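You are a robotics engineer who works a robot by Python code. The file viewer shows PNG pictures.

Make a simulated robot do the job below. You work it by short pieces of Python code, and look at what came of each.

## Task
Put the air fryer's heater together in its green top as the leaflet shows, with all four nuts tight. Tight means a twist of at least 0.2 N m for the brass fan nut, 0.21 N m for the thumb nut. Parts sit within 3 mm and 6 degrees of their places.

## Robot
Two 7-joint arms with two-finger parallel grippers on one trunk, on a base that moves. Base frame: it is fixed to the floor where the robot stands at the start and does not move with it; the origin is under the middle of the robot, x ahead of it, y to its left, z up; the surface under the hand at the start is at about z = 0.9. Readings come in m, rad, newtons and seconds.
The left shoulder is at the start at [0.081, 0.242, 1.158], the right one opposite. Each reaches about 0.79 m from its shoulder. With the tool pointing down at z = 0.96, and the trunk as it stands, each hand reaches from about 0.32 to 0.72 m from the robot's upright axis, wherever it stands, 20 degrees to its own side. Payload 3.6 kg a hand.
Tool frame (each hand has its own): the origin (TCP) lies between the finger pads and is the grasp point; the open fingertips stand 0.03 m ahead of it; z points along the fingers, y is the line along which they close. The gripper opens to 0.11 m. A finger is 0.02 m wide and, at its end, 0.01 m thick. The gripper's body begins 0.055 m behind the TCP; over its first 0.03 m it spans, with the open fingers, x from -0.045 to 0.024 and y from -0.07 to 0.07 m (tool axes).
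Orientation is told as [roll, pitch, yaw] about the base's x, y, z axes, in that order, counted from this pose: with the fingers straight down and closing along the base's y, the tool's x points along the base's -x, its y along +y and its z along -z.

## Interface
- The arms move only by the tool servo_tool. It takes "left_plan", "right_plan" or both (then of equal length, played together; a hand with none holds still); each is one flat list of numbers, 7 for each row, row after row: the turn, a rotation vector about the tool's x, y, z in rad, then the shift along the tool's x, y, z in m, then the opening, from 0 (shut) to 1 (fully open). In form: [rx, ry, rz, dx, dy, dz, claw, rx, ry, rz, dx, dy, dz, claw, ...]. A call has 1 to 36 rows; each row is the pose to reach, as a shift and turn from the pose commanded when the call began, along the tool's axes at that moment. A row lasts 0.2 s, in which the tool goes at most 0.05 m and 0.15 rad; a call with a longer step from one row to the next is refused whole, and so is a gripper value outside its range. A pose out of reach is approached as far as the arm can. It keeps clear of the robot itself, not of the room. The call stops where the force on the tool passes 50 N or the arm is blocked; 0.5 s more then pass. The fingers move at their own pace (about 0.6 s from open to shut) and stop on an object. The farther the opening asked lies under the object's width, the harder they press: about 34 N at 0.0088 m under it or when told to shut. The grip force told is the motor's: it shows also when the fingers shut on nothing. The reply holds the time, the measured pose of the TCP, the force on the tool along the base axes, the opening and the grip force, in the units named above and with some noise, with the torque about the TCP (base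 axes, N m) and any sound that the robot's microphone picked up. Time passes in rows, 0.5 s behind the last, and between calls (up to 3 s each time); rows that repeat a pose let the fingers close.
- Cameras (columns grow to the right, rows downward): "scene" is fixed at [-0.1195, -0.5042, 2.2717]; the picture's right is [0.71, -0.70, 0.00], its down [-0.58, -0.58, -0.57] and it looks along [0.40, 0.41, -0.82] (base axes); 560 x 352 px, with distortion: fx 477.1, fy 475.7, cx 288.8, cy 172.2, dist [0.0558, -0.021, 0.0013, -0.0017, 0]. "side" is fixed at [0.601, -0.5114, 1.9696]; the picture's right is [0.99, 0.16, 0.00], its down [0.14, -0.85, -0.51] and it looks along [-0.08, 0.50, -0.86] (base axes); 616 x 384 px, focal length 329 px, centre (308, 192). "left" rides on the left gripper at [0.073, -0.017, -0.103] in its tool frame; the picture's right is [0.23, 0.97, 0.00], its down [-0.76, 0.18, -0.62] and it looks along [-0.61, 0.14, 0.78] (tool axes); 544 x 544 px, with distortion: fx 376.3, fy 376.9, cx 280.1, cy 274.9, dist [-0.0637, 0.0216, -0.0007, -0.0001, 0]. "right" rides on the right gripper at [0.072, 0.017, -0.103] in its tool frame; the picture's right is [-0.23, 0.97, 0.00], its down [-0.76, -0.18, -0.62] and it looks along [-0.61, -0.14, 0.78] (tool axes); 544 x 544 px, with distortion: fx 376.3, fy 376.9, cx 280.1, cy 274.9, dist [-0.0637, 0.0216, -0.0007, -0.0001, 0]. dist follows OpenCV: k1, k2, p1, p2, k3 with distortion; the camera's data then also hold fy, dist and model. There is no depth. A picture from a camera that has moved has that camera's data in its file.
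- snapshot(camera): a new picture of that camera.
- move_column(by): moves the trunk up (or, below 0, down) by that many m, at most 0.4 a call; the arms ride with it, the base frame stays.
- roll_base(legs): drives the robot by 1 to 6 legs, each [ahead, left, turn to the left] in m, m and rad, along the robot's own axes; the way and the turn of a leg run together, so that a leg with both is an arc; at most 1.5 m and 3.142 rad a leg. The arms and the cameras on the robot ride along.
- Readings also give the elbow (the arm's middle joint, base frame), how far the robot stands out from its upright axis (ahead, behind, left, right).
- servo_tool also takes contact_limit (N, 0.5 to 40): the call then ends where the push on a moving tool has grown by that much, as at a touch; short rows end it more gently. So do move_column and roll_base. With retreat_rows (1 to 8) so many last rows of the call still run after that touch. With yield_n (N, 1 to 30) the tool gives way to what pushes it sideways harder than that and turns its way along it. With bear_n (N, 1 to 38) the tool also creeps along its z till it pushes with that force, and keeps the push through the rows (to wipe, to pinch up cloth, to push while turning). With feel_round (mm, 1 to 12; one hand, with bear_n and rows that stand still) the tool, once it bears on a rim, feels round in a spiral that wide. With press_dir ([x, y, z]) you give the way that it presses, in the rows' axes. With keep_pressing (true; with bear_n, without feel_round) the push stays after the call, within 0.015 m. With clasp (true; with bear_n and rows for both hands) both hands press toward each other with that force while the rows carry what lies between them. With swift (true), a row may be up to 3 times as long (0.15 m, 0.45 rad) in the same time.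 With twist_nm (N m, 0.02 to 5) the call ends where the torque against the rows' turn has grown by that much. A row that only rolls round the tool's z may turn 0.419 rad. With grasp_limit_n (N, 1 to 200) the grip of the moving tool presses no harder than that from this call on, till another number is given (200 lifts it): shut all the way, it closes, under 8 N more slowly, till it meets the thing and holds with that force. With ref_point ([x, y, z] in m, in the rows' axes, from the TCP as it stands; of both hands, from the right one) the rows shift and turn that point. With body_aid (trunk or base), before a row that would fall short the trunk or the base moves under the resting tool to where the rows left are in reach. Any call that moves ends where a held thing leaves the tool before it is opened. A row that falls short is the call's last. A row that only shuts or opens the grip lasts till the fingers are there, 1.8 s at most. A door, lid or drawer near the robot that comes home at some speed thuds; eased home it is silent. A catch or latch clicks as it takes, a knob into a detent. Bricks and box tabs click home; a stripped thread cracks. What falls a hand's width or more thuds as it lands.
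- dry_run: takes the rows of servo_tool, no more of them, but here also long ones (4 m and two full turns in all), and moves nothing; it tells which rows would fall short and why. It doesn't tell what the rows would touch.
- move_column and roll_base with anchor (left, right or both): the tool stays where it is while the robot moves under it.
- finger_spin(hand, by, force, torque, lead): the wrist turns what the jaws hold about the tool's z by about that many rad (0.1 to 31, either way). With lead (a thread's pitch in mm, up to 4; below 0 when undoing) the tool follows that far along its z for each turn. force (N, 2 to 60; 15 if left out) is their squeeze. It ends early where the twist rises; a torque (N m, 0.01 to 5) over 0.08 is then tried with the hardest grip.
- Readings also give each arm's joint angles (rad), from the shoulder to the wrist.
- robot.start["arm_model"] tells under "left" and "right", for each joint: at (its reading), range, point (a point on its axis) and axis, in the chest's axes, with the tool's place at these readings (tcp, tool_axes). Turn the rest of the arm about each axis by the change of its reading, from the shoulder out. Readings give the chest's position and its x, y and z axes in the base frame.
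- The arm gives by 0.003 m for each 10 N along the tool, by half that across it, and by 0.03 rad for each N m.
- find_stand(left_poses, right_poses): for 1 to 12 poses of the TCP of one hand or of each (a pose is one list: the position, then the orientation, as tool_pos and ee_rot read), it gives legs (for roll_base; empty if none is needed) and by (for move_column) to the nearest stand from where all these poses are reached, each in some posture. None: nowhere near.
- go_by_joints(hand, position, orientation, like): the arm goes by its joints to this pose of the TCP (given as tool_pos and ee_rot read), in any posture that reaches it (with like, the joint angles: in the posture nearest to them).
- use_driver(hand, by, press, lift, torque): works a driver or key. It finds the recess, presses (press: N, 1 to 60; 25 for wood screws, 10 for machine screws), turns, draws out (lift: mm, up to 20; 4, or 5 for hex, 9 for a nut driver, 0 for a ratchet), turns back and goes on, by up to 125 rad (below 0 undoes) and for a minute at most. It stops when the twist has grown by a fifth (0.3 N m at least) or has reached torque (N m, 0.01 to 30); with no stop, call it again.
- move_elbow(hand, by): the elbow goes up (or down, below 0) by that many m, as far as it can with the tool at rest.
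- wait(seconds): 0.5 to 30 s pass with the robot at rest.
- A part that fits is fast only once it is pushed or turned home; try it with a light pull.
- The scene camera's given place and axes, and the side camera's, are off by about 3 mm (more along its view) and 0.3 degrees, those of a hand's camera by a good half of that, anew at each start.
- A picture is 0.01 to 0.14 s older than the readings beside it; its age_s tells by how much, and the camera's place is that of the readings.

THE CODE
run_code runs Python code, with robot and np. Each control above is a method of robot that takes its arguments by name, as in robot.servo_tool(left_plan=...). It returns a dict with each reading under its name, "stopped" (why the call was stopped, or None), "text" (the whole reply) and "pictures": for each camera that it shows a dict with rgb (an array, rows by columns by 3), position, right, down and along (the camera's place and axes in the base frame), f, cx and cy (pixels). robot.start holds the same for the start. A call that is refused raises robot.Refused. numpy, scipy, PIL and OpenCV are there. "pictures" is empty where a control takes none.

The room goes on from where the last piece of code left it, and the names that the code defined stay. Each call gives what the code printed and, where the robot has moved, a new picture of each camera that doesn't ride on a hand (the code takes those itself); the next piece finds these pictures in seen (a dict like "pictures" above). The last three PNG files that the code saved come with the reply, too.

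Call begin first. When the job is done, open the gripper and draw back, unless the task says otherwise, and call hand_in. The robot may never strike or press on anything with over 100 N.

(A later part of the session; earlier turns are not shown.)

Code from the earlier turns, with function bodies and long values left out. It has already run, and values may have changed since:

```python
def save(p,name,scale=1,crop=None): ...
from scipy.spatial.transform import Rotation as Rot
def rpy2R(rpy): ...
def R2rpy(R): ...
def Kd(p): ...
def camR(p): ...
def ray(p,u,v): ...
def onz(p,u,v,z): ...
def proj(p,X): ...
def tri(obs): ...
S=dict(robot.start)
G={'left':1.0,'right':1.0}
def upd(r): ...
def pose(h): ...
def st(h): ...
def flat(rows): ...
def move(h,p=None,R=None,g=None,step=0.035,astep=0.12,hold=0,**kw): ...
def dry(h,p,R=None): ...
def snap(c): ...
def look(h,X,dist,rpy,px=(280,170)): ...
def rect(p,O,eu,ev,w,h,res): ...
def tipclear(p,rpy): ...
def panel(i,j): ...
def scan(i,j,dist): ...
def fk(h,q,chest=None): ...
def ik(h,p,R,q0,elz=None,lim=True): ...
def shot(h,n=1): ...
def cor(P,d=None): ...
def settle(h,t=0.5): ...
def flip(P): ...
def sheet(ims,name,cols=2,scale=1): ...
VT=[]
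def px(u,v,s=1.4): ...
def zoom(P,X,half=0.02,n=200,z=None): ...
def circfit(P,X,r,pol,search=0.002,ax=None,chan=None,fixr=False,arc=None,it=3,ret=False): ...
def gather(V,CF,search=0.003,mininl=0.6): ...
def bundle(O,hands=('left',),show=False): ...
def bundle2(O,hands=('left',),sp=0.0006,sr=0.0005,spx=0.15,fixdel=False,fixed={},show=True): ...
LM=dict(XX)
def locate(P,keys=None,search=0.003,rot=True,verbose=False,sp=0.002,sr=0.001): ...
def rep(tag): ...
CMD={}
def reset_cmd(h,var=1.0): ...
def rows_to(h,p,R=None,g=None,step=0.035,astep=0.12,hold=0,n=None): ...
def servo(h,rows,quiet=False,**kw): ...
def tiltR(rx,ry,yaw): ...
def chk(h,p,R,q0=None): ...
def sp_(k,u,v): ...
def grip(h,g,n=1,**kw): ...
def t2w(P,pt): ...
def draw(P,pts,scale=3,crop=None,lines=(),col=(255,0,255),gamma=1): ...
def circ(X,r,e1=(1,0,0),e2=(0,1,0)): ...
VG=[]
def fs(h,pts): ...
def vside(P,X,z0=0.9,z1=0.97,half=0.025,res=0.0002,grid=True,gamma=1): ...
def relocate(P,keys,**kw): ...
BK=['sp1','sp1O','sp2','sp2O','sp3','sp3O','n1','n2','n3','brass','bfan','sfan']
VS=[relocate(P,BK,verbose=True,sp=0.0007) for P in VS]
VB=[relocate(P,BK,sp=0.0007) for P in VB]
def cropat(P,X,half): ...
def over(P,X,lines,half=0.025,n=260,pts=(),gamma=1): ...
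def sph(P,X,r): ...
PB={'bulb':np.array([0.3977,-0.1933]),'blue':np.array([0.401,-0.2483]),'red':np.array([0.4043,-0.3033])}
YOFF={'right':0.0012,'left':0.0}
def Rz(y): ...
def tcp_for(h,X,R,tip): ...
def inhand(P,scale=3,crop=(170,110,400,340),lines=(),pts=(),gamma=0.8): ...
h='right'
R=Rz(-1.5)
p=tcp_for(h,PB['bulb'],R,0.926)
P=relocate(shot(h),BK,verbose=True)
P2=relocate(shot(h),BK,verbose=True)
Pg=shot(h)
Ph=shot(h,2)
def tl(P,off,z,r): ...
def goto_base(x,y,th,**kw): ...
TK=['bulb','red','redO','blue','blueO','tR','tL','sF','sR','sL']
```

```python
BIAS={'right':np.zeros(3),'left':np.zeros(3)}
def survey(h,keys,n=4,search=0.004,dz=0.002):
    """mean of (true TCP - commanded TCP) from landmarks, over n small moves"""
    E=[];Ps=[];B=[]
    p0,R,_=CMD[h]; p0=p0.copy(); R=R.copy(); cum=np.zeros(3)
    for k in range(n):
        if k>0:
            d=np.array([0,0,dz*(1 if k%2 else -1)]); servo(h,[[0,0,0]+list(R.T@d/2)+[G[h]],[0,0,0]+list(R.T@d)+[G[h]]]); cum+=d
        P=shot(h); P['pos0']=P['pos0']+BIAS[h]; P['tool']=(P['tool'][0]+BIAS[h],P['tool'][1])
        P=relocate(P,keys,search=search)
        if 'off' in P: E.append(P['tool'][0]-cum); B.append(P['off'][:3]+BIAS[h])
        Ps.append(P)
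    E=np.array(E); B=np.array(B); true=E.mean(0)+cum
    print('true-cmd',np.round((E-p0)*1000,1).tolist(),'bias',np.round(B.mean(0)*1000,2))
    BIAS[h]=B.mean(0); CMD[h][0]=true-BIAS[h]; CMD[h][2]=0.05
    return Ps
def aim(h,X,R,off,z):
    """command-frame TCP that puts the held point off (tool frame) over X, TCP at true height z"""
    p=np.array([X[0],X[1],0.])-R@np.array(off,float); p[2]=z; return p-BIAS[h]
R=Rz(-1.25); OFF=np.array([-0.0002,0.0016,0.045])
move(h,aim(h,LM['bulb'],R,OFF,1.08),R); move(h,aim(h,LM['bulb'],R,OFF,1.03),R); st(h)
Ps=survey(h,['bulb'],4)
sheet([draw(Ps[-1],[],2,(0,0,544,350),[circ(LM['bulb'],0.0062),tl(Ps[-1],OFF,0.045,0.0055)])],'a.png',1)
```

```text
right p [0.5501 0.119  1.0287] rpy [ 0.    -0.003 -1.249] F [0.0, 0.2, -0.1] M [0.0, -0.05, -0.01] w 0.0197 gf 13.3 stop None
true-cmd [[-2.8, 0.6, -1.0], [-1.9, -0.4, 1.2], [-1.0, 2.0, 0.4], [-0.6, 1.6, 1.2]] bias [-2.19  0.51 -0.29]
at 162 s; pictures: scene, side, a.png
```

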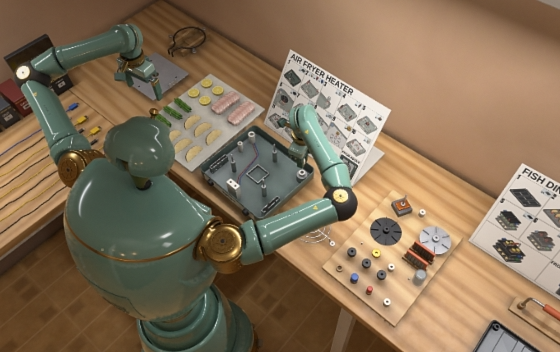

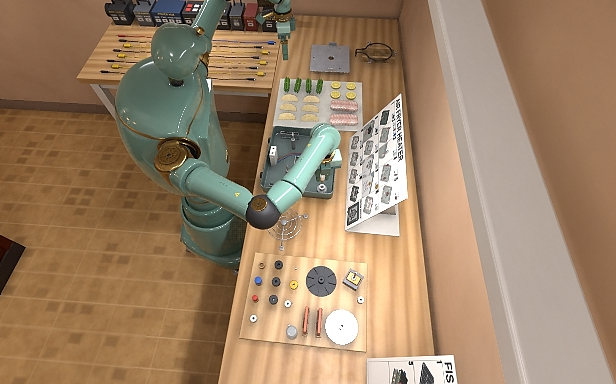

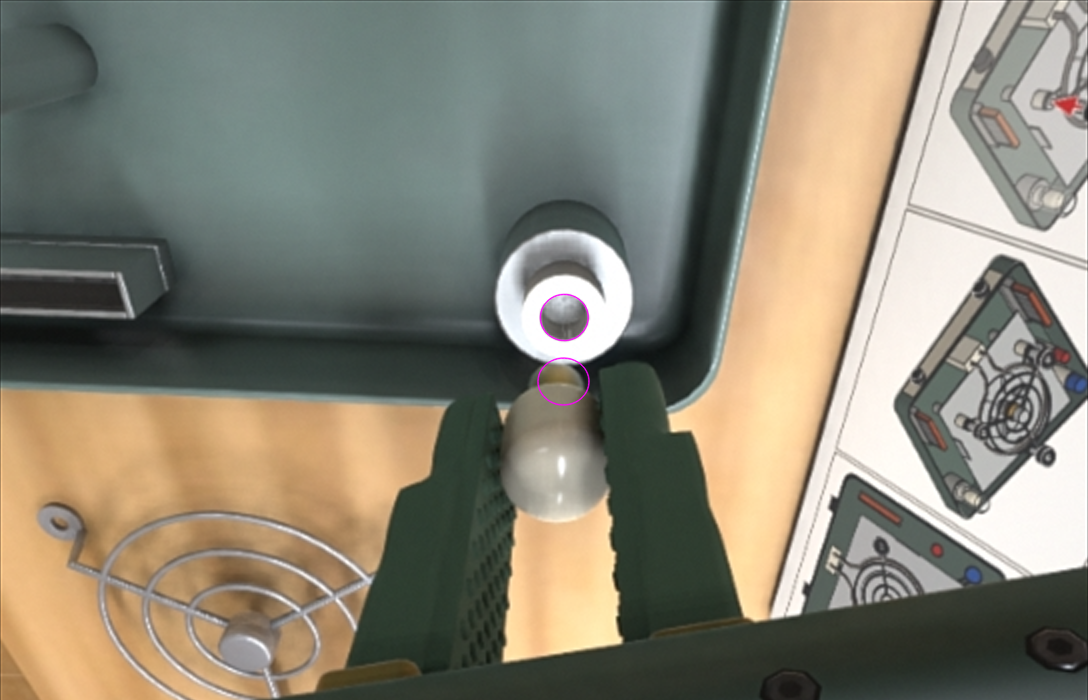

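```python
for nm,V in(('left',VT),('right',VB+VG+[Pg,Ph]+Ps)):
    for P in V:
        tp,tR=P['tool']; print(nm,np.round(tR.T@(P['pos0']-tp)*1000,2),np.round(Rot.from_matrix(tR.T@P['R0']).as_rotvec()*1000,1))
sheet([inhand(P,4,(220,150,350,290),lines=[tl(P,OFF,0.045,0.0055),sph(P,t2w(P,[0,0.0016,0.0113]),0.01)]) for P in(Ph,Ps[0],Ps[-1])],'a.png',3)
```

```text
left [  72.94  -17.1  -102.7 ] [-570.2 -452.4 1288.8]
left [  74.43  -17.8  -100.27] [-568.9 -449.  1288.1]
left [  71.92  -18.69 -102.26] [-569.6 -451.1 1284.9]
left [  72.87  -17.31 -102.84] [-567.2 -452.1 1287.9]
left [  70.42  -18.27 -103.4 ] [-566.4 -449.6 1285.8]
left [  71.33  -16.53 -104.23] [-567.  -452.1 1288. ]
left [  71.9   -16.49 -101.93] [-568.8 -450.4 1288.3]
left [  71.06  -16.6  -103.74] [-564.5 -450.2 1285.6]
left [  71.6   -16.97 -101.77] [-565.6 -449.6 1289.9]
left [  72.96  -18.98 -103.51] [-566.6 -450.  1285.5]
left [  72.69  -17.75 -103.97] [-569.8 -449.3 1285. ]
left [  73.07  -17.29 -101.79] [-567.2 -448.2 1286.6]
left [  71.98  -16.83 -104.34] [-569.9 -450.2 1287.2]
left [  73.39  -15.34 -101.3 ] [-567.5 -449.1 1288.6]
right [  70.75   16.37 -104.92] [-480.8 -603.8 1723.8]
right [  71.64   16.29 -104.11] [-479.5 -603.1 1724.2]
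right [  71.63   18.39 -102.58] [-478.5 -605.1 1726.3]
right [  70.04   17.39 -103.63] [-477.2 -598.4 1724.1]
right [  71.2    18.42 -102.53] [-479.  -601.6 1720.9]
right [  71.87   20.16 -103.77] [-478.8 -605.9 1722. ]
right [  72.18   17.31 -105.09] [-476.6 -603.  1723.2]
right [  72.99   19.36 -104.15] [-476.3 -602.3 1723.9]
right [  73.74   17.33 -103.44] [-475.1 -601.7 1724.6]
right [  74.95   16.7  -105.13] [-477.4 -602.2 1725.2]
right [  73.16   14.89 -103.21] [-477.3 -603.8 1724.8]
right [  72.88   16.37 -103.87] [-478.2 -601.2 1724.4]
right [  71.06   18.86 -103.24] [-477.4 -601.4 1723.7]
right [  70.98   18.89 -103.22] [-476.  -601.2 1723.1]
right [  71.3    19.66 -105.39] [-474.4 -601.8 1722.2]
right [  71.68   19.54 -105.24] [-477.8 -602.7 1723.9]
right [  72.12   20.07 -104.42] [-480.2 -605.  1725.3]
right [  72.29   19.08 -104.51] [-479.  -606.4 1725.2]
right [  71.79   18.98 -103.52] [-478.8 -602.3 1722.3]
right [  72.17   18.36 -102.38] [-477.3 -600.6 1722.4]
right [  70.81   16.54 -103.11] [-478.2 -600.5 1723.5]
right [  71.03   16.83 -102.01] [-478.6 -602.2 1723. ]
at 162 s; pictures: a.png
```

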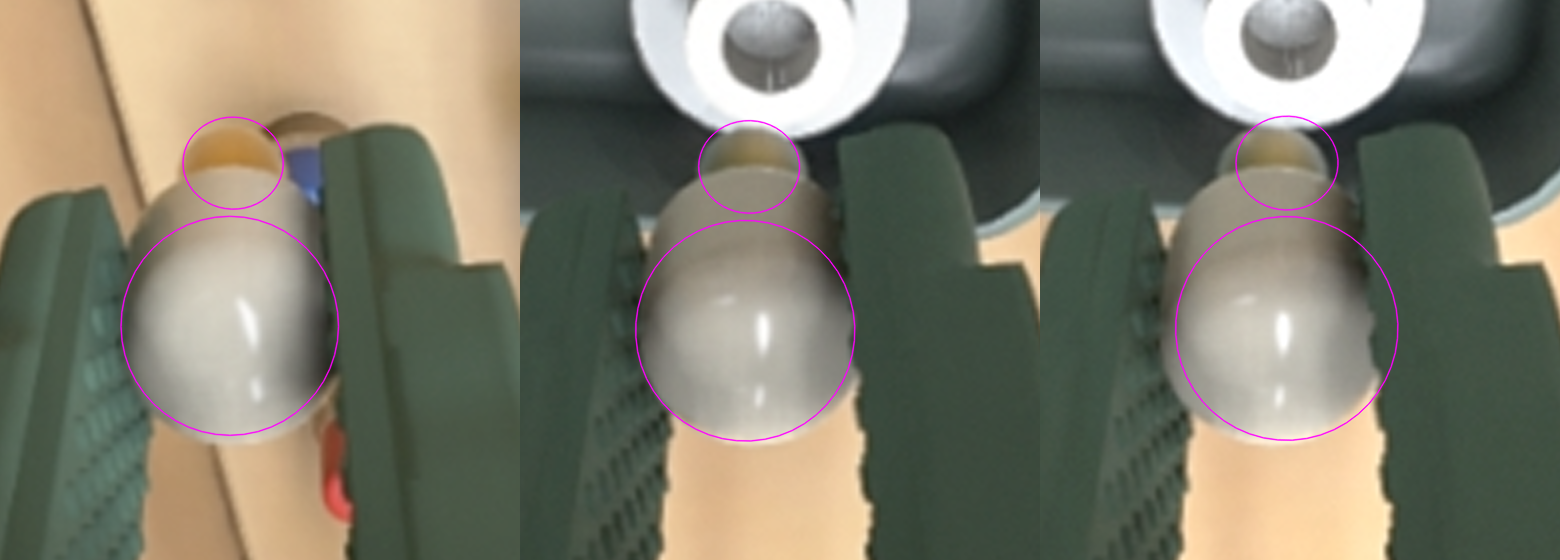

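```python
CAMP={'left':np.array([0.0725,-0.017,-0.103]),'right':np.array([0.0725,0.017,-0.103])}
CAMR={'left':Rot.from_rotvec(np.array([-567.8,-450.3,1287.2])/1000).as_matrix(),'right':Rot.from_rotvec(np.array([-477.8,-602.5,1723.7])/1000).as_matrix()}
def fixtool(P):
    hh=P['hand']; tR=P['R0']@CAMR[hh].T; P['tool']=(P['pos0']-tR@CAMP[hh],tR); return P
def shot(h,n=1,fuse=True):
    P=dict(snap(h))
    if n>1:
        ims=[P['rgb'].astype(float)]+[snap(h)['rgb'].astype(float) for k in range(n-1)]
        P['rgb']=np.clip(np.mean(ims,0)+0.5,0,255).astype(np.uint8)
    P['hand']=h; P['w']=S[h+'_grip_width']; P['pos0']=np.array(P['position'],float); P['R0']=camR(P); P['base']=list(S['robot x, y, heading']); P['read']=pose(h)
    fixtool(P); P['camtool']=P['tool'][0].copy()
    tp=0.6*P['tool'][0]+0.4*P['read'][0]+BIAS[h]
    P['pos0']=tp+P['tool'][1]@CAMP[h]; fixtool(P)
    return cor(P)
for P in VT+VB+VG+VS+[Pg,Ph]+Ps: fixtool(P)
R=CMD[h][1].copy(); p0=CMD[h][0].copy(); cum=np.zeros(3)
for d in ([0,0,0.001],[0.001,0,0],[-0.001,0,0],[0,0.001,0],[0,-0.001,0],[0,0,0.01],[0,0,0.01],[0,0,-0.02],[-0.02,0,0],[0.02,0,0]):
    servo(h,[[0,0,0]+list(R.T@np.array(d))+[G[h]]]*2); cum+=d
    P=shot(h); 
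    c=circfit(P,LM['bulb'],0.00623,1,0.004); 
    # true xy given commanded z and R
    Q=dict(P); Q['R0']=R@CAMR[h]; Q['pos0']=p0+cum+R@CAMP[h]; Q=cor(Q); X=onz(Q,*c['uv'],LM['bulb'][2])
    print(d,'true-cmd',np.round((LM['bulb']-X)[:2]*1000,2),'read',np.round((pose(h)[0]-p0-cum)*1000,1),'cam',np.round((P['camtool']-p0-cum)*1000,1),S['right_ee_rot'],np.round(R2rpy(P['tool'][1]),4))
sheet([inhand(P,4,(220,150,350,290),lines=[tl(P,(0,0),0.045,0.0055),sph(P,t2w(P,[0,0.0,0.0113]),0.01)]) for P in(Ph,Ps[0],P)],'a.png',3)
```

```text
[0, 0, 0.001] true-cmd [-0.86 -0.57] read [0.6 0.5 0. ] cam [ 1.1 -1.  -0.8] [0.002, -0.003, -1.249] [ 0.0006 -0.0034 -1.248 ]
[0.001, 0, 0] true-cmd [-1.45 -0.7 ] read [-0.6 -1.  -0.6] cam [ 1.2 -2.4  0.2] [0.0, -0.003, -1.249] [-0.0004 -0.0044 -1.2466]
[-0.001, 0, 0] true-cmd [-1.3  -0.24] read [ 0.4  0.2 -1. ] cam [ 1.2 -0.8  0.8] [0.002, -0.003, -1.249] [ 0.0005 -0.0031 -1.2485]
[0, 0.001, 0] true-cmd [-1.55 -0.59] read [-0.4 -1.  -1.3] cam [ 0.3 -1.4  0.4] [0.0, -0.003, -1.249] [ 0.0004 -0.0017 -1.2476]
[0, -0.001, 0] true-cmd [-1.04 -0.53] read [-0.3 -0.8 -1. ] cam [ 1.8 -1.4  0.4] [0.0, -0.003, -1.249] [ 0.0021 -0.0033 -1.2479]
[0, 0, 0.01] true-cmd [-1.16 -0.65] read [ 0.  -0.6 -0.2] cam [ 2.1 -1.   0.1] [0.0, -0.003, -1.249] [-0.0001 -0.004  -1.2488]
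[0, 0, 0.01] true-cmd [-1.4  -0.29] read [-0.6  1.2  0.5] cam [ 1.2 -3.2 -0.5] [0.0, -0.003, -1.249] [ 0.0004 -0.0022 -1.2492]
[0, 0, -0.02] true-cmd [-1.56 -0.93] read [-0.5 -0.6 -0.8] cam [ 1.8 -0.1 -1.6] [0.0, -0.003, -1.249] [ 0.0022 -0.003  -1.2478]
[-0.02, 0, 0] true-cmd [-1.79 -0.4 ] read [-0.1  0.7 -1.1] cam [ 1.1 -1.2  0.7] [0.0, -0.003, -1.249] [-0.0016 -0.0042 -1.2474]
[0.02, 0, 0] true-cmd [-1.58 -1.22] read [-0.6 -1.   0. ] cam [ 0.6 -1.9  2. ] [0.002, -0.003, -1.249] [ 0.0016 -0.0027 -1.2482]
at 169 s; pictures: scene, side, a.png
```

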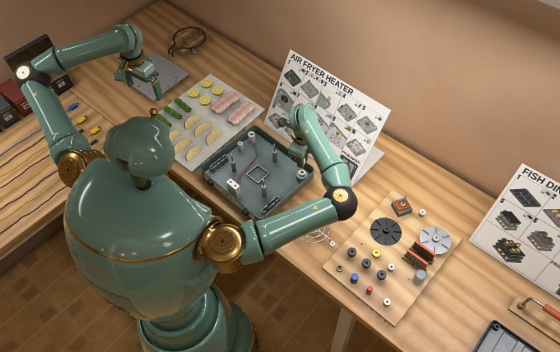

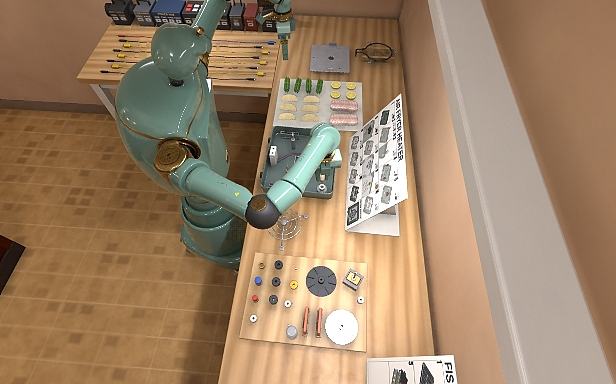

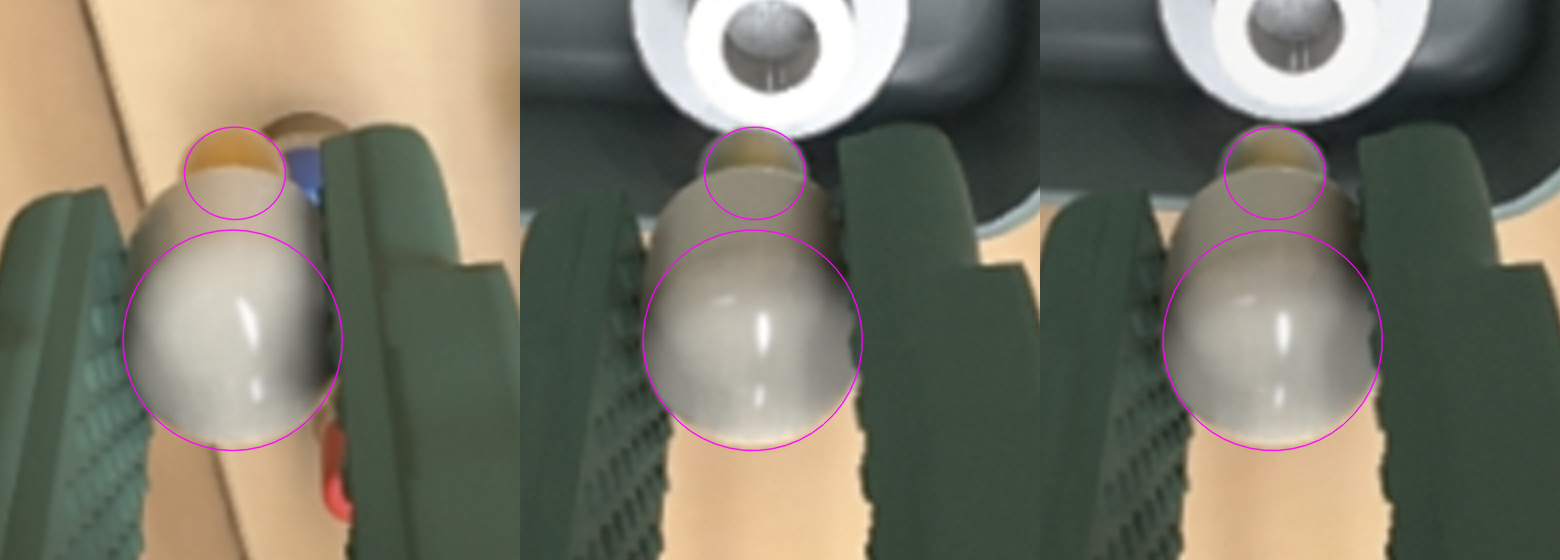

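```python
YOFF['right']=0.0
def shot(h,n=1):
    P=dict(snap(h))
    if n>1:
        ims=[P['rgb'].astype(float)]+[snap(h)['rgb'].astype(float) for k in range(n-1)]
        P['rgb']=np.clip(np.mean(ims,0)+0.5,0,255).astype(np.uint8)
    P['hand']=h; P['w']=S[h+'_grip_width']; P['pos0']=np.array(P['position'],float); P['R0']=camR(P); P['base']=list(S['robot x, y, heading']); P['read']=pose(h)
    fixtool(P); P['camtool']=P['tool'][0].copy()
    tp=0.5*P['tool'][0]+0.5*P['read'][0]
    if np.linalg.norm(tp-CMD[h][0])<0.003 and np.linalg.norm(S[h+'_contact_force'])<3:
        k=0.35/(0.35+CMD[h][2]+0.05); tp=tp+k*(CMD[h][0]-tp)
    Rt=P['tool'][1]; Rt=Rt@Rot.from_rotvec(0.5*Rot.from_matrix(Rt.T@P['read'][1]).as_rotvec()).as_matrix()
    P['R0']=Rt@CAMR[h]; P['pos0']=tp+BIAS[h]+Rt@CAMP[h]; fixtool(P)
    return cor(P)
def survey(h,keys,n=2,search=0.004,dz=0.003,verbose=False,sz=0.0006):
    E=[];Ps=[]
    for k in range(n):
        if k>0: move(h,CMD[h][0]+[0,0,dz*(1 if k%2 else -1)])
        P=relocate(shot(h),keys,search=search,sp=np.array([0.003,0.003,sz]),verbose=verbose)
        if 'off' in P: E.append(P['tool'][0]-CMD[h][0])
        Ps.append(P)
    E=np.array(E); BIAS[h]=E.mean(0); CMD[h][2]=0.02
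    print('true-cmd',np.round(E*1000,2).tolist())
    return Ps
def w2t(P,X): return (np.array(X)-P['tool'][0])@P['tool'][1]
Q=relocate(Pg,BK,sp=np.array([0.003,0.003,0.0005]),verbose=True); print(Q['tool'][0], w2t(Q,[*PB['bulb'],0.944]))
BIAS['right']=np.array([-0.0014,-0.0006,0])
OFF=np.array([0.0001,-0.0001,0.045])
move(h,aim(h,LM['bulb'],R,OFF,1.03),R)
Ps=survey(h,['bulb'],3)
```

```text
['n1'] [-0. -0.]
[ 0.3976 -0.1937  0.9577] [0.0004 0.0002 0.0137]
true-cmd [[-0.86, -0.4, 0.01], [-0.97, -0.46, 0.1], [-1.01, -0.38, 0.26]]
at 170 s; pictures: scene, side
```

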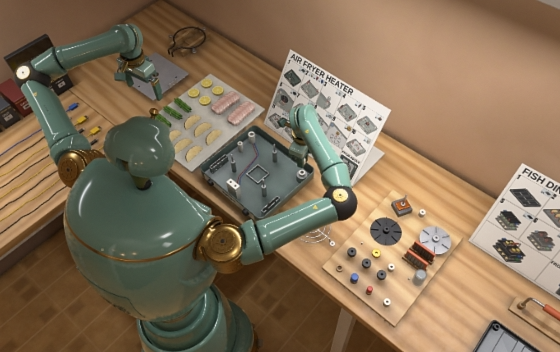

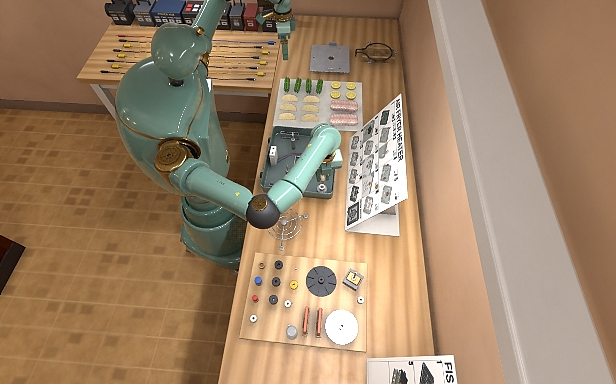

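```python
def tz(h): return pose(h)[0][2]+BIAS[h][2]
def down(h,z,lim=3,step=0.001,**kw):
    p=CMD[h][0].copy(); p[2]=z-BIAS[h][2]; r=move(h,p,step=step,contact_limit=lim,**kw); 
    print('z true',round(tz(h),4),'F',S[h+'_contact_force'],'M',S[h+'_moment'],'w',S[h+'_grip_width']); return r
move(h,aim(h,LM['bulb'],R,OFF,1.003),R,step=0.01)
r=down(h,0.976); print(r['text'])
P=shot(h); save(inhand(P,4),'a.png')
```

```text
STOPPED: stopped in row 24 (right hand): the force on the tool changed by as much as was asked; the commanded pose now lies on the row's line, as far along as the tool got
z true 0.9823 F [-0.5, 0.9, 1.0] M [0.06, -0.12, 0.01] w 0.0197
time_s: 176.5
left_tool_pos: [0.3238, 0.6229, 1.1595]
left_ee_rot: [-0.003, 0.0, 0.255]
left_contact_force: [-0.6, 1.0, 0.3]
left_moment: [-0.02, 0.04, -0.02]
left_grip_width: 0.1098
left_grip_force: 0.0
left_joint angles: [2.489, 1.108, -1.95, 1.906, 2.756, -2.194, 1.55]
left_elbow: [0.0696, 0.7392, 1.2855]
right_tool_pos: [0.5523, 0.1199, 0.9822]
right_ee_rot: [0.004, -0.004, -1.247]
right_contact_force: [-0.5, 0.9, 1.0]
right_moment: [0.06, -0.12, 0.01]
right_grip_width: 0.0197
right_grip_force: 12.8
right_joint angles: [1.707, 0.738, -1.564, 1.696, -2.203, 1.904, -1.297]
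right_elbow: [0.4196, -0.1415, 1.1729]
right joints allow a turn about the tool's z of: [4.712, -1.745]
trunk travel left (down, up): [-0.294, 0.469]
robot x, y, heading: [-0.004, 0.1971, 0.25]
stands out: [0.573, 0.304, 0.581, 0.495]
chest position: [0.0529, 0.2093, 1.1813]
chest axes: [[0.9571, 0.246, -0.1528], [-0.249, 0.9685, -0.0002], [0.148, 0.0382, 0.9883]]
heard: snap
stopped in row 24 (right hand): the force on the tool changed by as much as was asked; the commanded pose now lies on the row's line, as far along as the tool got
at 176 s; pictures: scene, side, a.png
```

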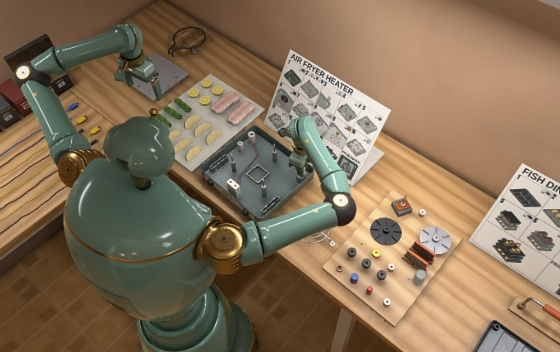

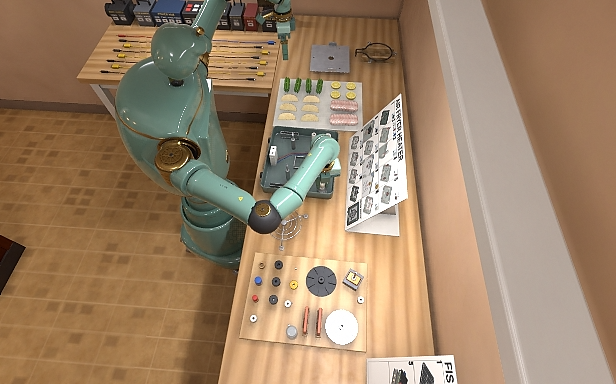

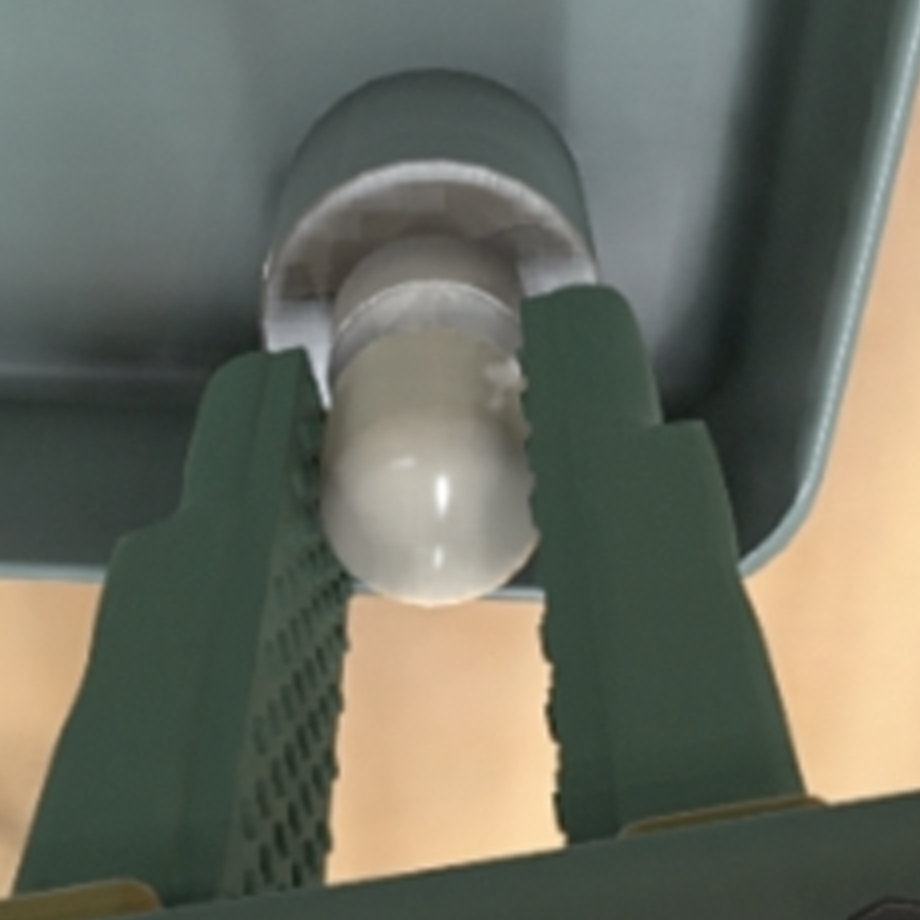

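```python
_servo0=servo
def servo(h,rows,**kw):
    r=_servo0(h,rows,**kw)
    for l in r['text'].split('\n'):
        if l.startswith('heard'): print('  >>',l)
    return r
def nudge(h,dz,n=3):
    """plain move by dz, then mean force"""
    move(h,CMD[h][0]+[0,0,dz],step=0.001,hold=n); print('nudge',dz,'z',round(tz(h),4),'F',S[h+'_contact_force'],'M',S[h+'_moment'],'w',S[h+'_grip_width'])
nudge(h,-0.002); nudge(h,0.002); nudge(h,0.0012); nudge(h,-0.0015)
```

```text
nudge -0.002 z 0.9823 F [2.2, -0.8, 3.3] M [-0.02, -0.05, 0.04] w 0.0197
nudge 0.002 z 0.9823 F [1.1, 1.7, 1.7] M [0.0, -0.01, 0.0] w 0.0197
nudge 0.0012 z 0.9823 F [-1.4, -0.4, -1.7] M [0.0, 0.02, 0.02] w 0.0197
nudge -0.0015 z 0.9823 F [-1.5, -0.7, 1.4] M [-0.01, 0.07, 0.01] w 0.0197
at 181 s; pictures: scene, side
```

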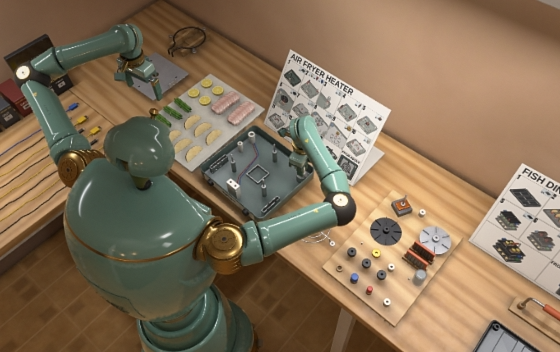

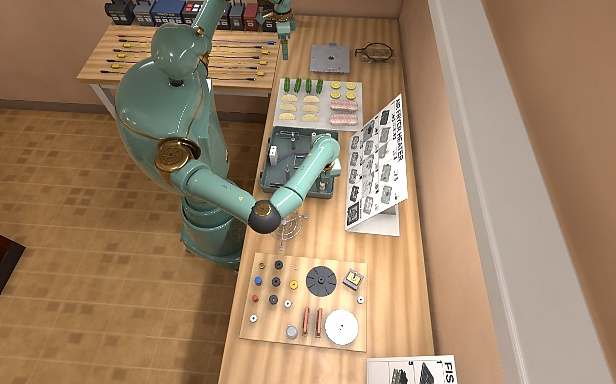

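```python
grip(h,0.034/0.11,2); move(h,CMD[h][0]+[0,0,0.05],step=0.015); reset_cmd(h,0.5)
Pa=shot(h)
move(h,[0.47,0.11,1.11])
BIAS_TOP=BIAS[h].copy()
def to_board(x=0,y=0,th=0):
    goto_base(x,y,th); BIAS['right']=np.zeros(3)
to_board()
def pick_approach(h,X,R,tip,w,keys,hover=0.04,zsafe=1.08):
    move(h,aim(h,X,R,[0,0,0],zsafe),R,g=w/0.11)
    move(h,aim(h,X,R,[0,0,0],tip+0.03+hover),R)
    Ps=survey(h,keys,2,verbose=True,search=0.005)
    move(h,aim(h,X,R,[0,0,0],tip+0.03+hover),R)
    r=move(h,aim(h,X,R,[0,0,0],tip+0.03),R,step=0.008,contact_limit=5); st(h)
    return Ps
R=Rz(-1.5)
Ps=pick_approach(h,PB['red'],R,0.925,0.034,BK)
P=shot(h); sheet([inhand(Pa),inhand(P)],'a.png')
```

```text
base [0.0059, -0.0028, 0.004] None []
['sp1', 'sp1O', 'sp2', 'sp2O', 'n3'] [ 0.07 -0.05 -0.11  0.06  0.   -0.01 -0.01 -0.16  0.04  0.16]
['sp1', 'sp1O', 'sp2', 'sp2O', 'n3'] [ 0.06  0.04 -0.02  0.05 -0.03 -0.13 -0.01 -0.07  0.02  0.12]
true-cmd [[1.52, -0.33, 0.68], [1.64, -0.26, 0.84]]
right p [ 0.4012 -0.3033  0.954 ] rpy [-0.002 -0.002 -1.499] F [-0.5, 0.9, -1.1] M [0.01, -0.02, 0.03] w 0.0344 gf 0.0 stop None
at 194 s; pictures: scene, side, a.png
```

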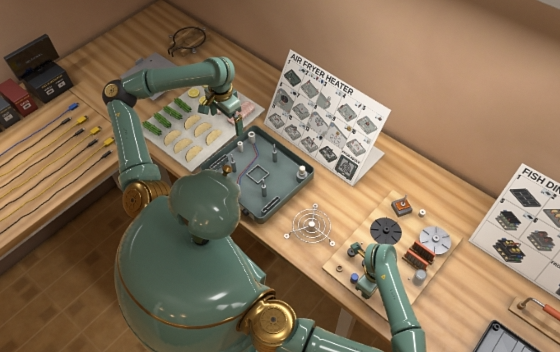

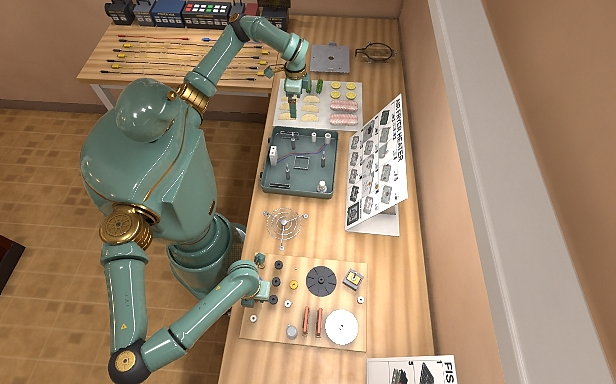

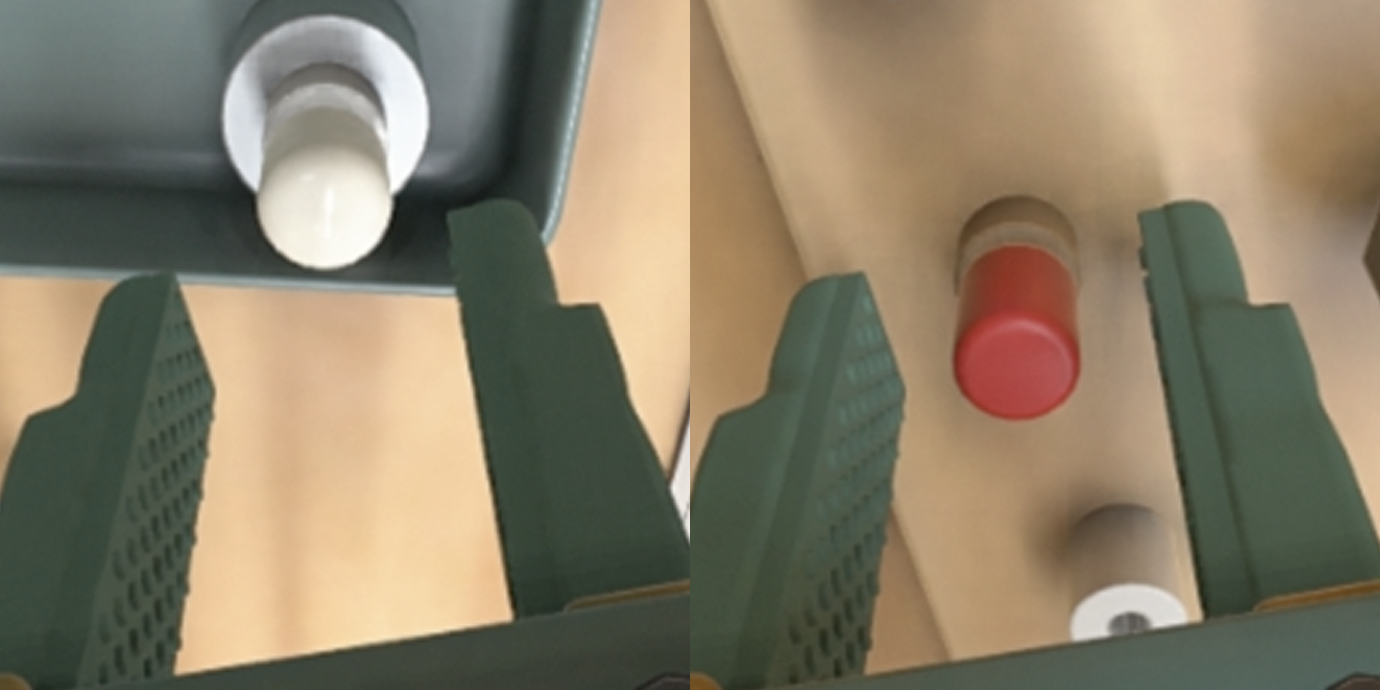

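```python
def grab(h,f=15,lift=0.03,lim=8,up=0.08):
    grip(h,0,1,grasp_limit_n=f); st(h); Pg=shot(h)
    r=move(h,CMD[h][0]+[0,0,lift],step=0.006,contact_limit=lim); st(h)
    if not r['stopped'] and up: move(h,CMD[h][0]+[0,0,up])
    return Pg,shot(h,2)
Pg,Ph=grab(h)
def to_top(x=0,y=0.2,th=0.25,z=1.11):
    move('right',[0.43,-0.2,z]); goto_base(x,y,th); BIAS['right']=np.zeros(3)
to_top(0,0.22,0.3)
R=Rz(-0.6); OFF=np.array([0,0,0.045])
print(dry(h,aim(h,LM['red'],R,OFF,1.08),R))
move(h,aim(h,LM['red'],R,OFF,1.08),R); move(h,aim(h,LM['red'],R,OFF,1.03),R); st(h)
Ps=survey(h,TK,2,verbose=True,search=0.005)
P=Ps[-1]
sheet([inhand(Pg,lines=[tl(Pg,(0,0),0.014,0.0077),tl(Pg,(0,0),0.033,0.0077)]),inhand(P,lines=[tl(P,(0,0),0.014,0.0077),tl(P,(0,0),0.033,0.0077),tl(P,(0,0),0.045,0.0038),circ(LM['red'],0.0043)])],'a.png')
```

```text
right p [ 0.4011 -0.3034  0.9545] rpy [-0.003 -0.004 -1.496] F [-0.4, -1.0, 1.8] M [-0.04, 0.02, -0.02] w 0.015 gf 13.5 stop None
right p [ 0.4028 -0.3034  0.9825] rpy [-0.003 -0.004 -1.496] F [0.7, 0.5, 0.4] M [0.01, 0.0, 0.03] w 0.015 gf 12.6 stop None
base [0.0011, 0.2224, 0.295] None []
every row is in reach
right p [0.4844 0.362  1.0317] rpy [ 0.    -0.001 -0.603] F [0.0, 0.0, -0.4] M [-0.02, -0.01, -0.02] w 0.015 gf 12.9 stop None
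['red', 'redO', 'blue', 'blueO', 'sL'] [-0.03 -0.02 -0.01  0.04  0.05 -0.09 -0.03 -0.1   0.03  0.12]
['red', 'redO', 'blue', 'blueO', 'sL'] [-0.11 -0.03 -0.07  0.07  0.06 -0.08  0.07 -0.14  0.06  0.12]
true-cmd [[-0.85, -0.42, -0.9], [-1.64, -0.3, -1.21]]
at 205 s; pictures: scene, side, a.png
```

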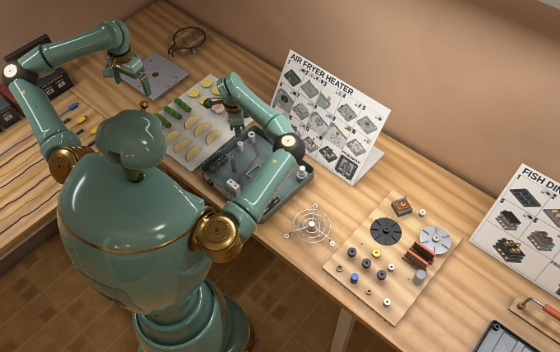

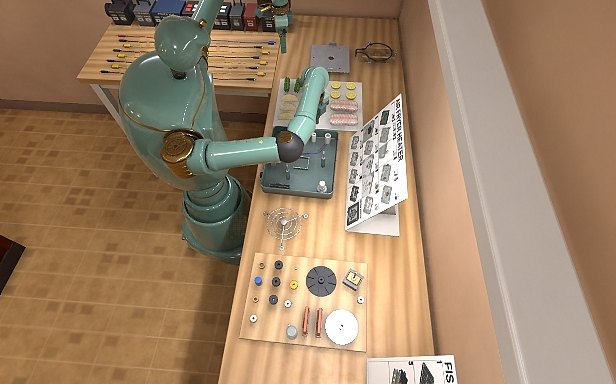

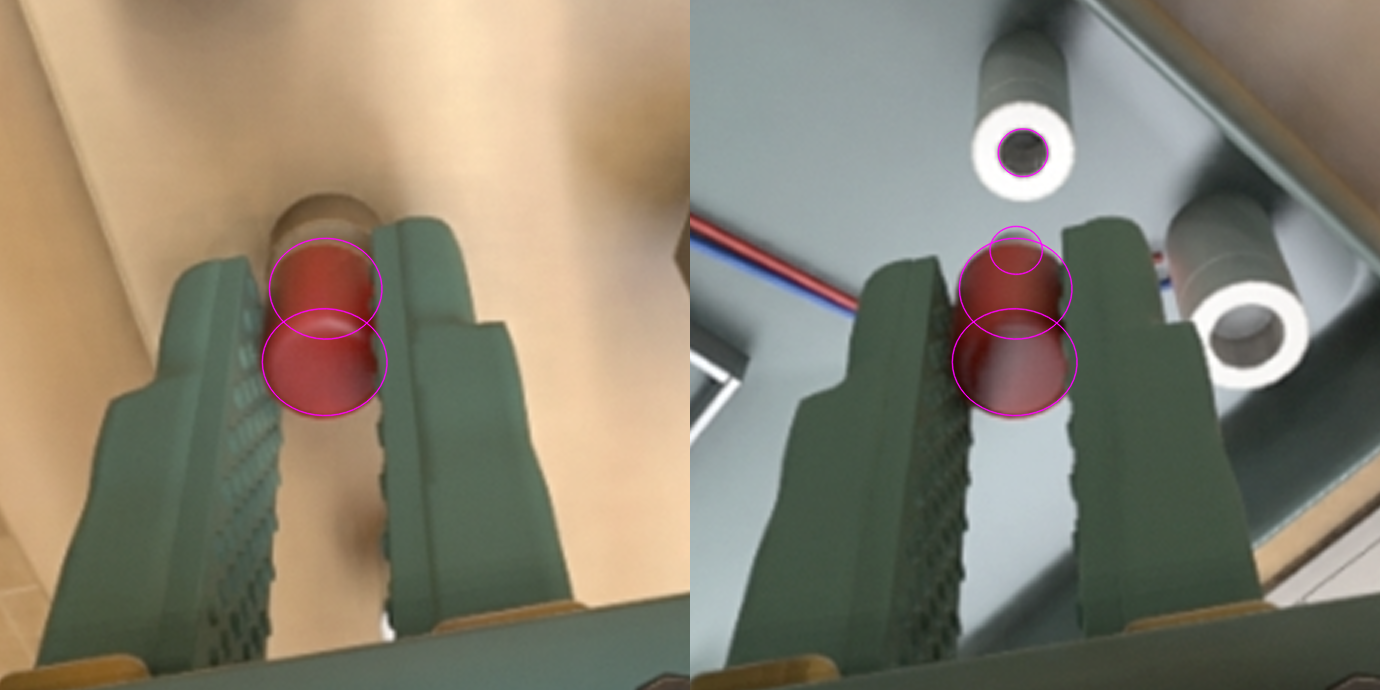

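```python
_survey0=survey
def survey(h,keys,n=2,**kw):
    Ps=[];E=[]
    for k in range(n):
        if k>0: move(h,CMD[h][0]+[0,0,0.003*(1 if k%2 else -1)])
        P=relocate(shot(h),keys,search=kw.get('search',0.004),sp=np.array([0.003,0.003,kw.get('sz',0.0006)]),verbose=kw.get('verbose',False))
        CMD[h][2]=0.0
        if 'off' in P: E.append(P['tool'][0]-CMD[h][0])
        Ps.append(P)
    E=np.array(E); BIAS[h]=E.mean(0); print('true-cmd',np.round(E*1000,2).tolist())
    return Ps
Ps=survey(h,TK,2)
move(h,aim(h,LM['red'],R,OFF,1.002),R,step=0.01)
r=down(h,0.974,4)
P=shot(h); save(inhand(P,3),'a.png')
```

```text
true-cmd [[-1.63, -0.31, -1.27], [-1.15, -0.39, -1.13]]
STOPPED: stopped in row 19 (right hand): the force on the tool changed by as much as was asked; the commanded pose now lies on the row's line, as far along as the tool got
z true 0.9858 F [1.8, 0.7, -2.7] M [0.05, -0.07, 0.0] w 0.015
at 211 s; pictures: scene, side, a.png
```

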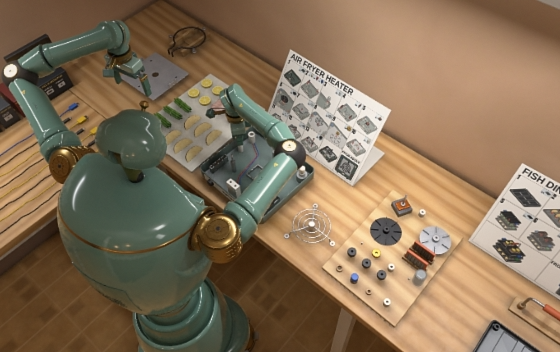

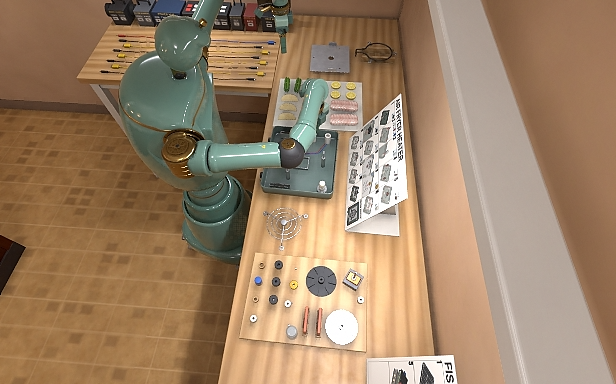

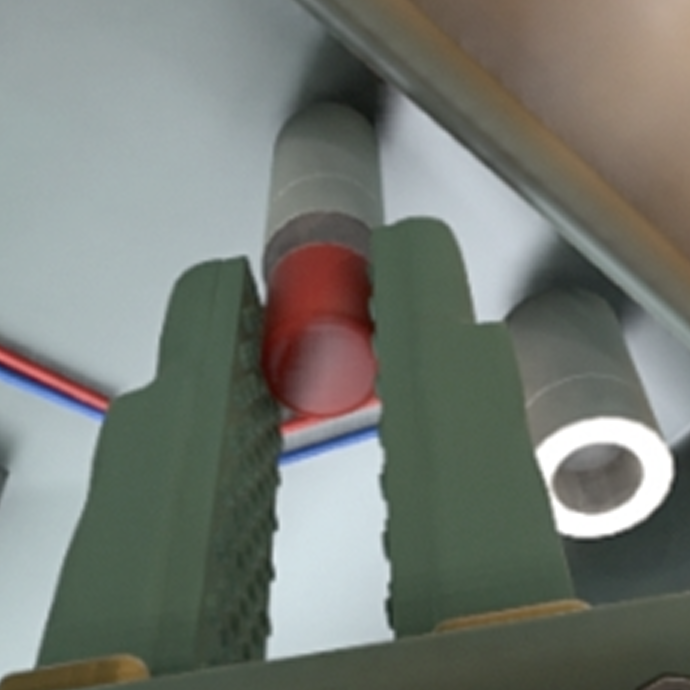

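```python
r=down(h,0.976,10,step=0.0007)
P=shot(h); save(inhand(P,3),'a.png')
```

```text
STOPPED: stopped in row 15 (right hand): the force on the tool changed by as much as was asked; the commanded pose now lies on the row's line, as far along as the tool got
z true 0.9798 F [-0.9, -0.4, -4.1] M [-0.04, 0.03, -0.01] w 0.015
at 215 s; pictures: scene, side, a.png
```

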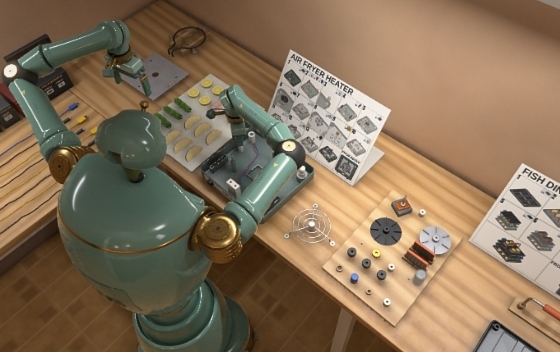

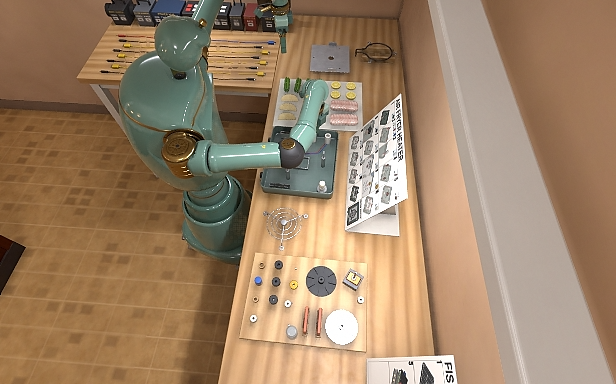

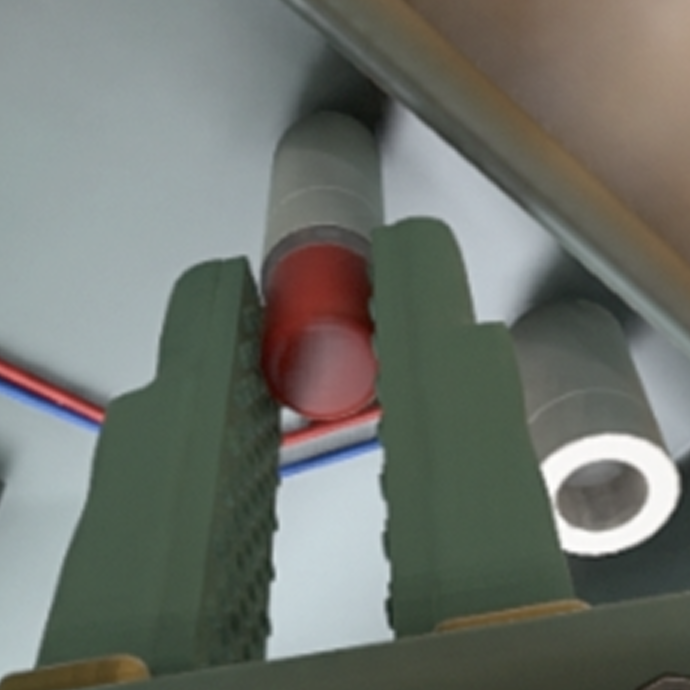

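```python
print(r['text'][-400:])
move(h,CMD[h][0]+[0,0,-0.0012],hold=2); st(h)
for k in range(3): nudge(h,-0.001)
```

```text
[-0.297, 0.466]
robot x, y, heading: [0.0011, 0.2225, 0.294]
stands out: [0.564, 0.307, 0.581, 0.332]
chest position: [0.0527, 0.2385, 1.1831]
chest axes: [[0.9463, 0.2859, -0.1512], [-0.2892, 0.9573, -0.0001], [0.1447, 0.0438, 0.9885]]
stopped in row 15 (right hand): the force on the tool changed by as much as was asked; the commanded pose now lies on the row's line, as far along as the tool got
right p [0.4857 0.3607 0.981 ] rpy [ 0.001 -0.001 -0.601] F [2.0, -1.2, -2.3] M [-0.01, -0.09, 0.01] w 0.015 gf 13.2 stop None
nudge -0.001 z 0.9798 F [2.2, -1.4, 1.9] M [-0.01, -0.11, -0.01] w 0.015
nudge -0.001 z 0.9798 F [2.3, -1.7, 3.1] M [-0.09, -0.06, 0.05] w 0.015
nudge -0.001 z 0.9798 F [2.8, -2.1, 5.5] M [-0.09, -0.13, -0.01] w 0.015
at 219 s; pictures: scene, side
```

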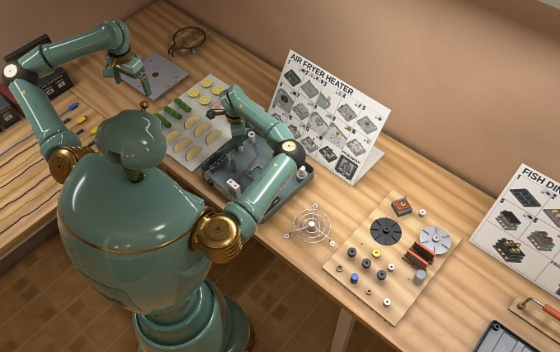

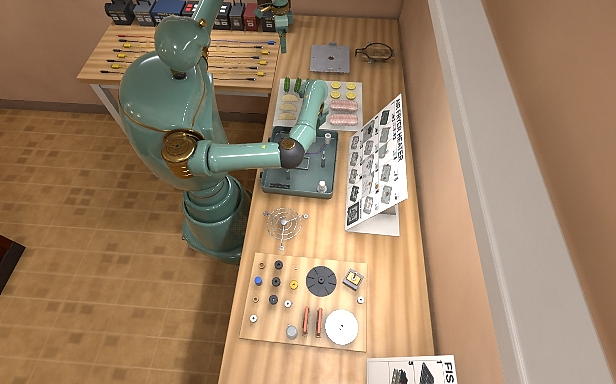

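```python
grip(h,0,1,grasp_limit_n=30); st(h)
for k in range(3): nudge(h,-0.001,2)
nudge(h,0.0045,2)
grip(h,0.028/0.11,2); move(h,CMD[h][0]+[0,0,0.04],step=0.015); reset_cmd(h,0.5)
Pa=relocate(shot(h,2),TK,verbose=True,sp=np.array([0.003,0.003,0.001]))
X=LM['red']
sheet([over(Pa,X,[circ(X,0.0077),circ(X+[0,0,0.019],0.0077),circ(X,0.0092)],n=600),vside(Pa,X,0.92,0.99,res=0.00012)],'a.png')
```

```text
right p [0.4853 0.3607 0.9808] rpy [ 0.005 -0.007 -0.603] F [2.0, -1.8, 7.3] M [-0.04, -0.08, 0.01] w 0.0143 gf 33.9 stop None
nudge -0.001 z 0.9795 F [1.2, -0.4, 7.5] M [0.01, -0.07, 0.02] w 0.0143
  >> heard: snap
nudge -0.001 z 0.9797 F [0.9, 0.3, 6.7] M [0.0, -0.03, 0.02] w 0.0143
nudge -0.001 z 0.9788 F [0.7, -0.1, 7.1] M [-0.04, -0.03, 0.0] w 0.0143
nudge 0.0045 z 0.9788 F [0.7, 0.1, -2.2] M [0.01, -0.05, -0.02] w 0.0143
['sL'] [0. 0.]
at 225 s; pictures: scene, side, a.png
```

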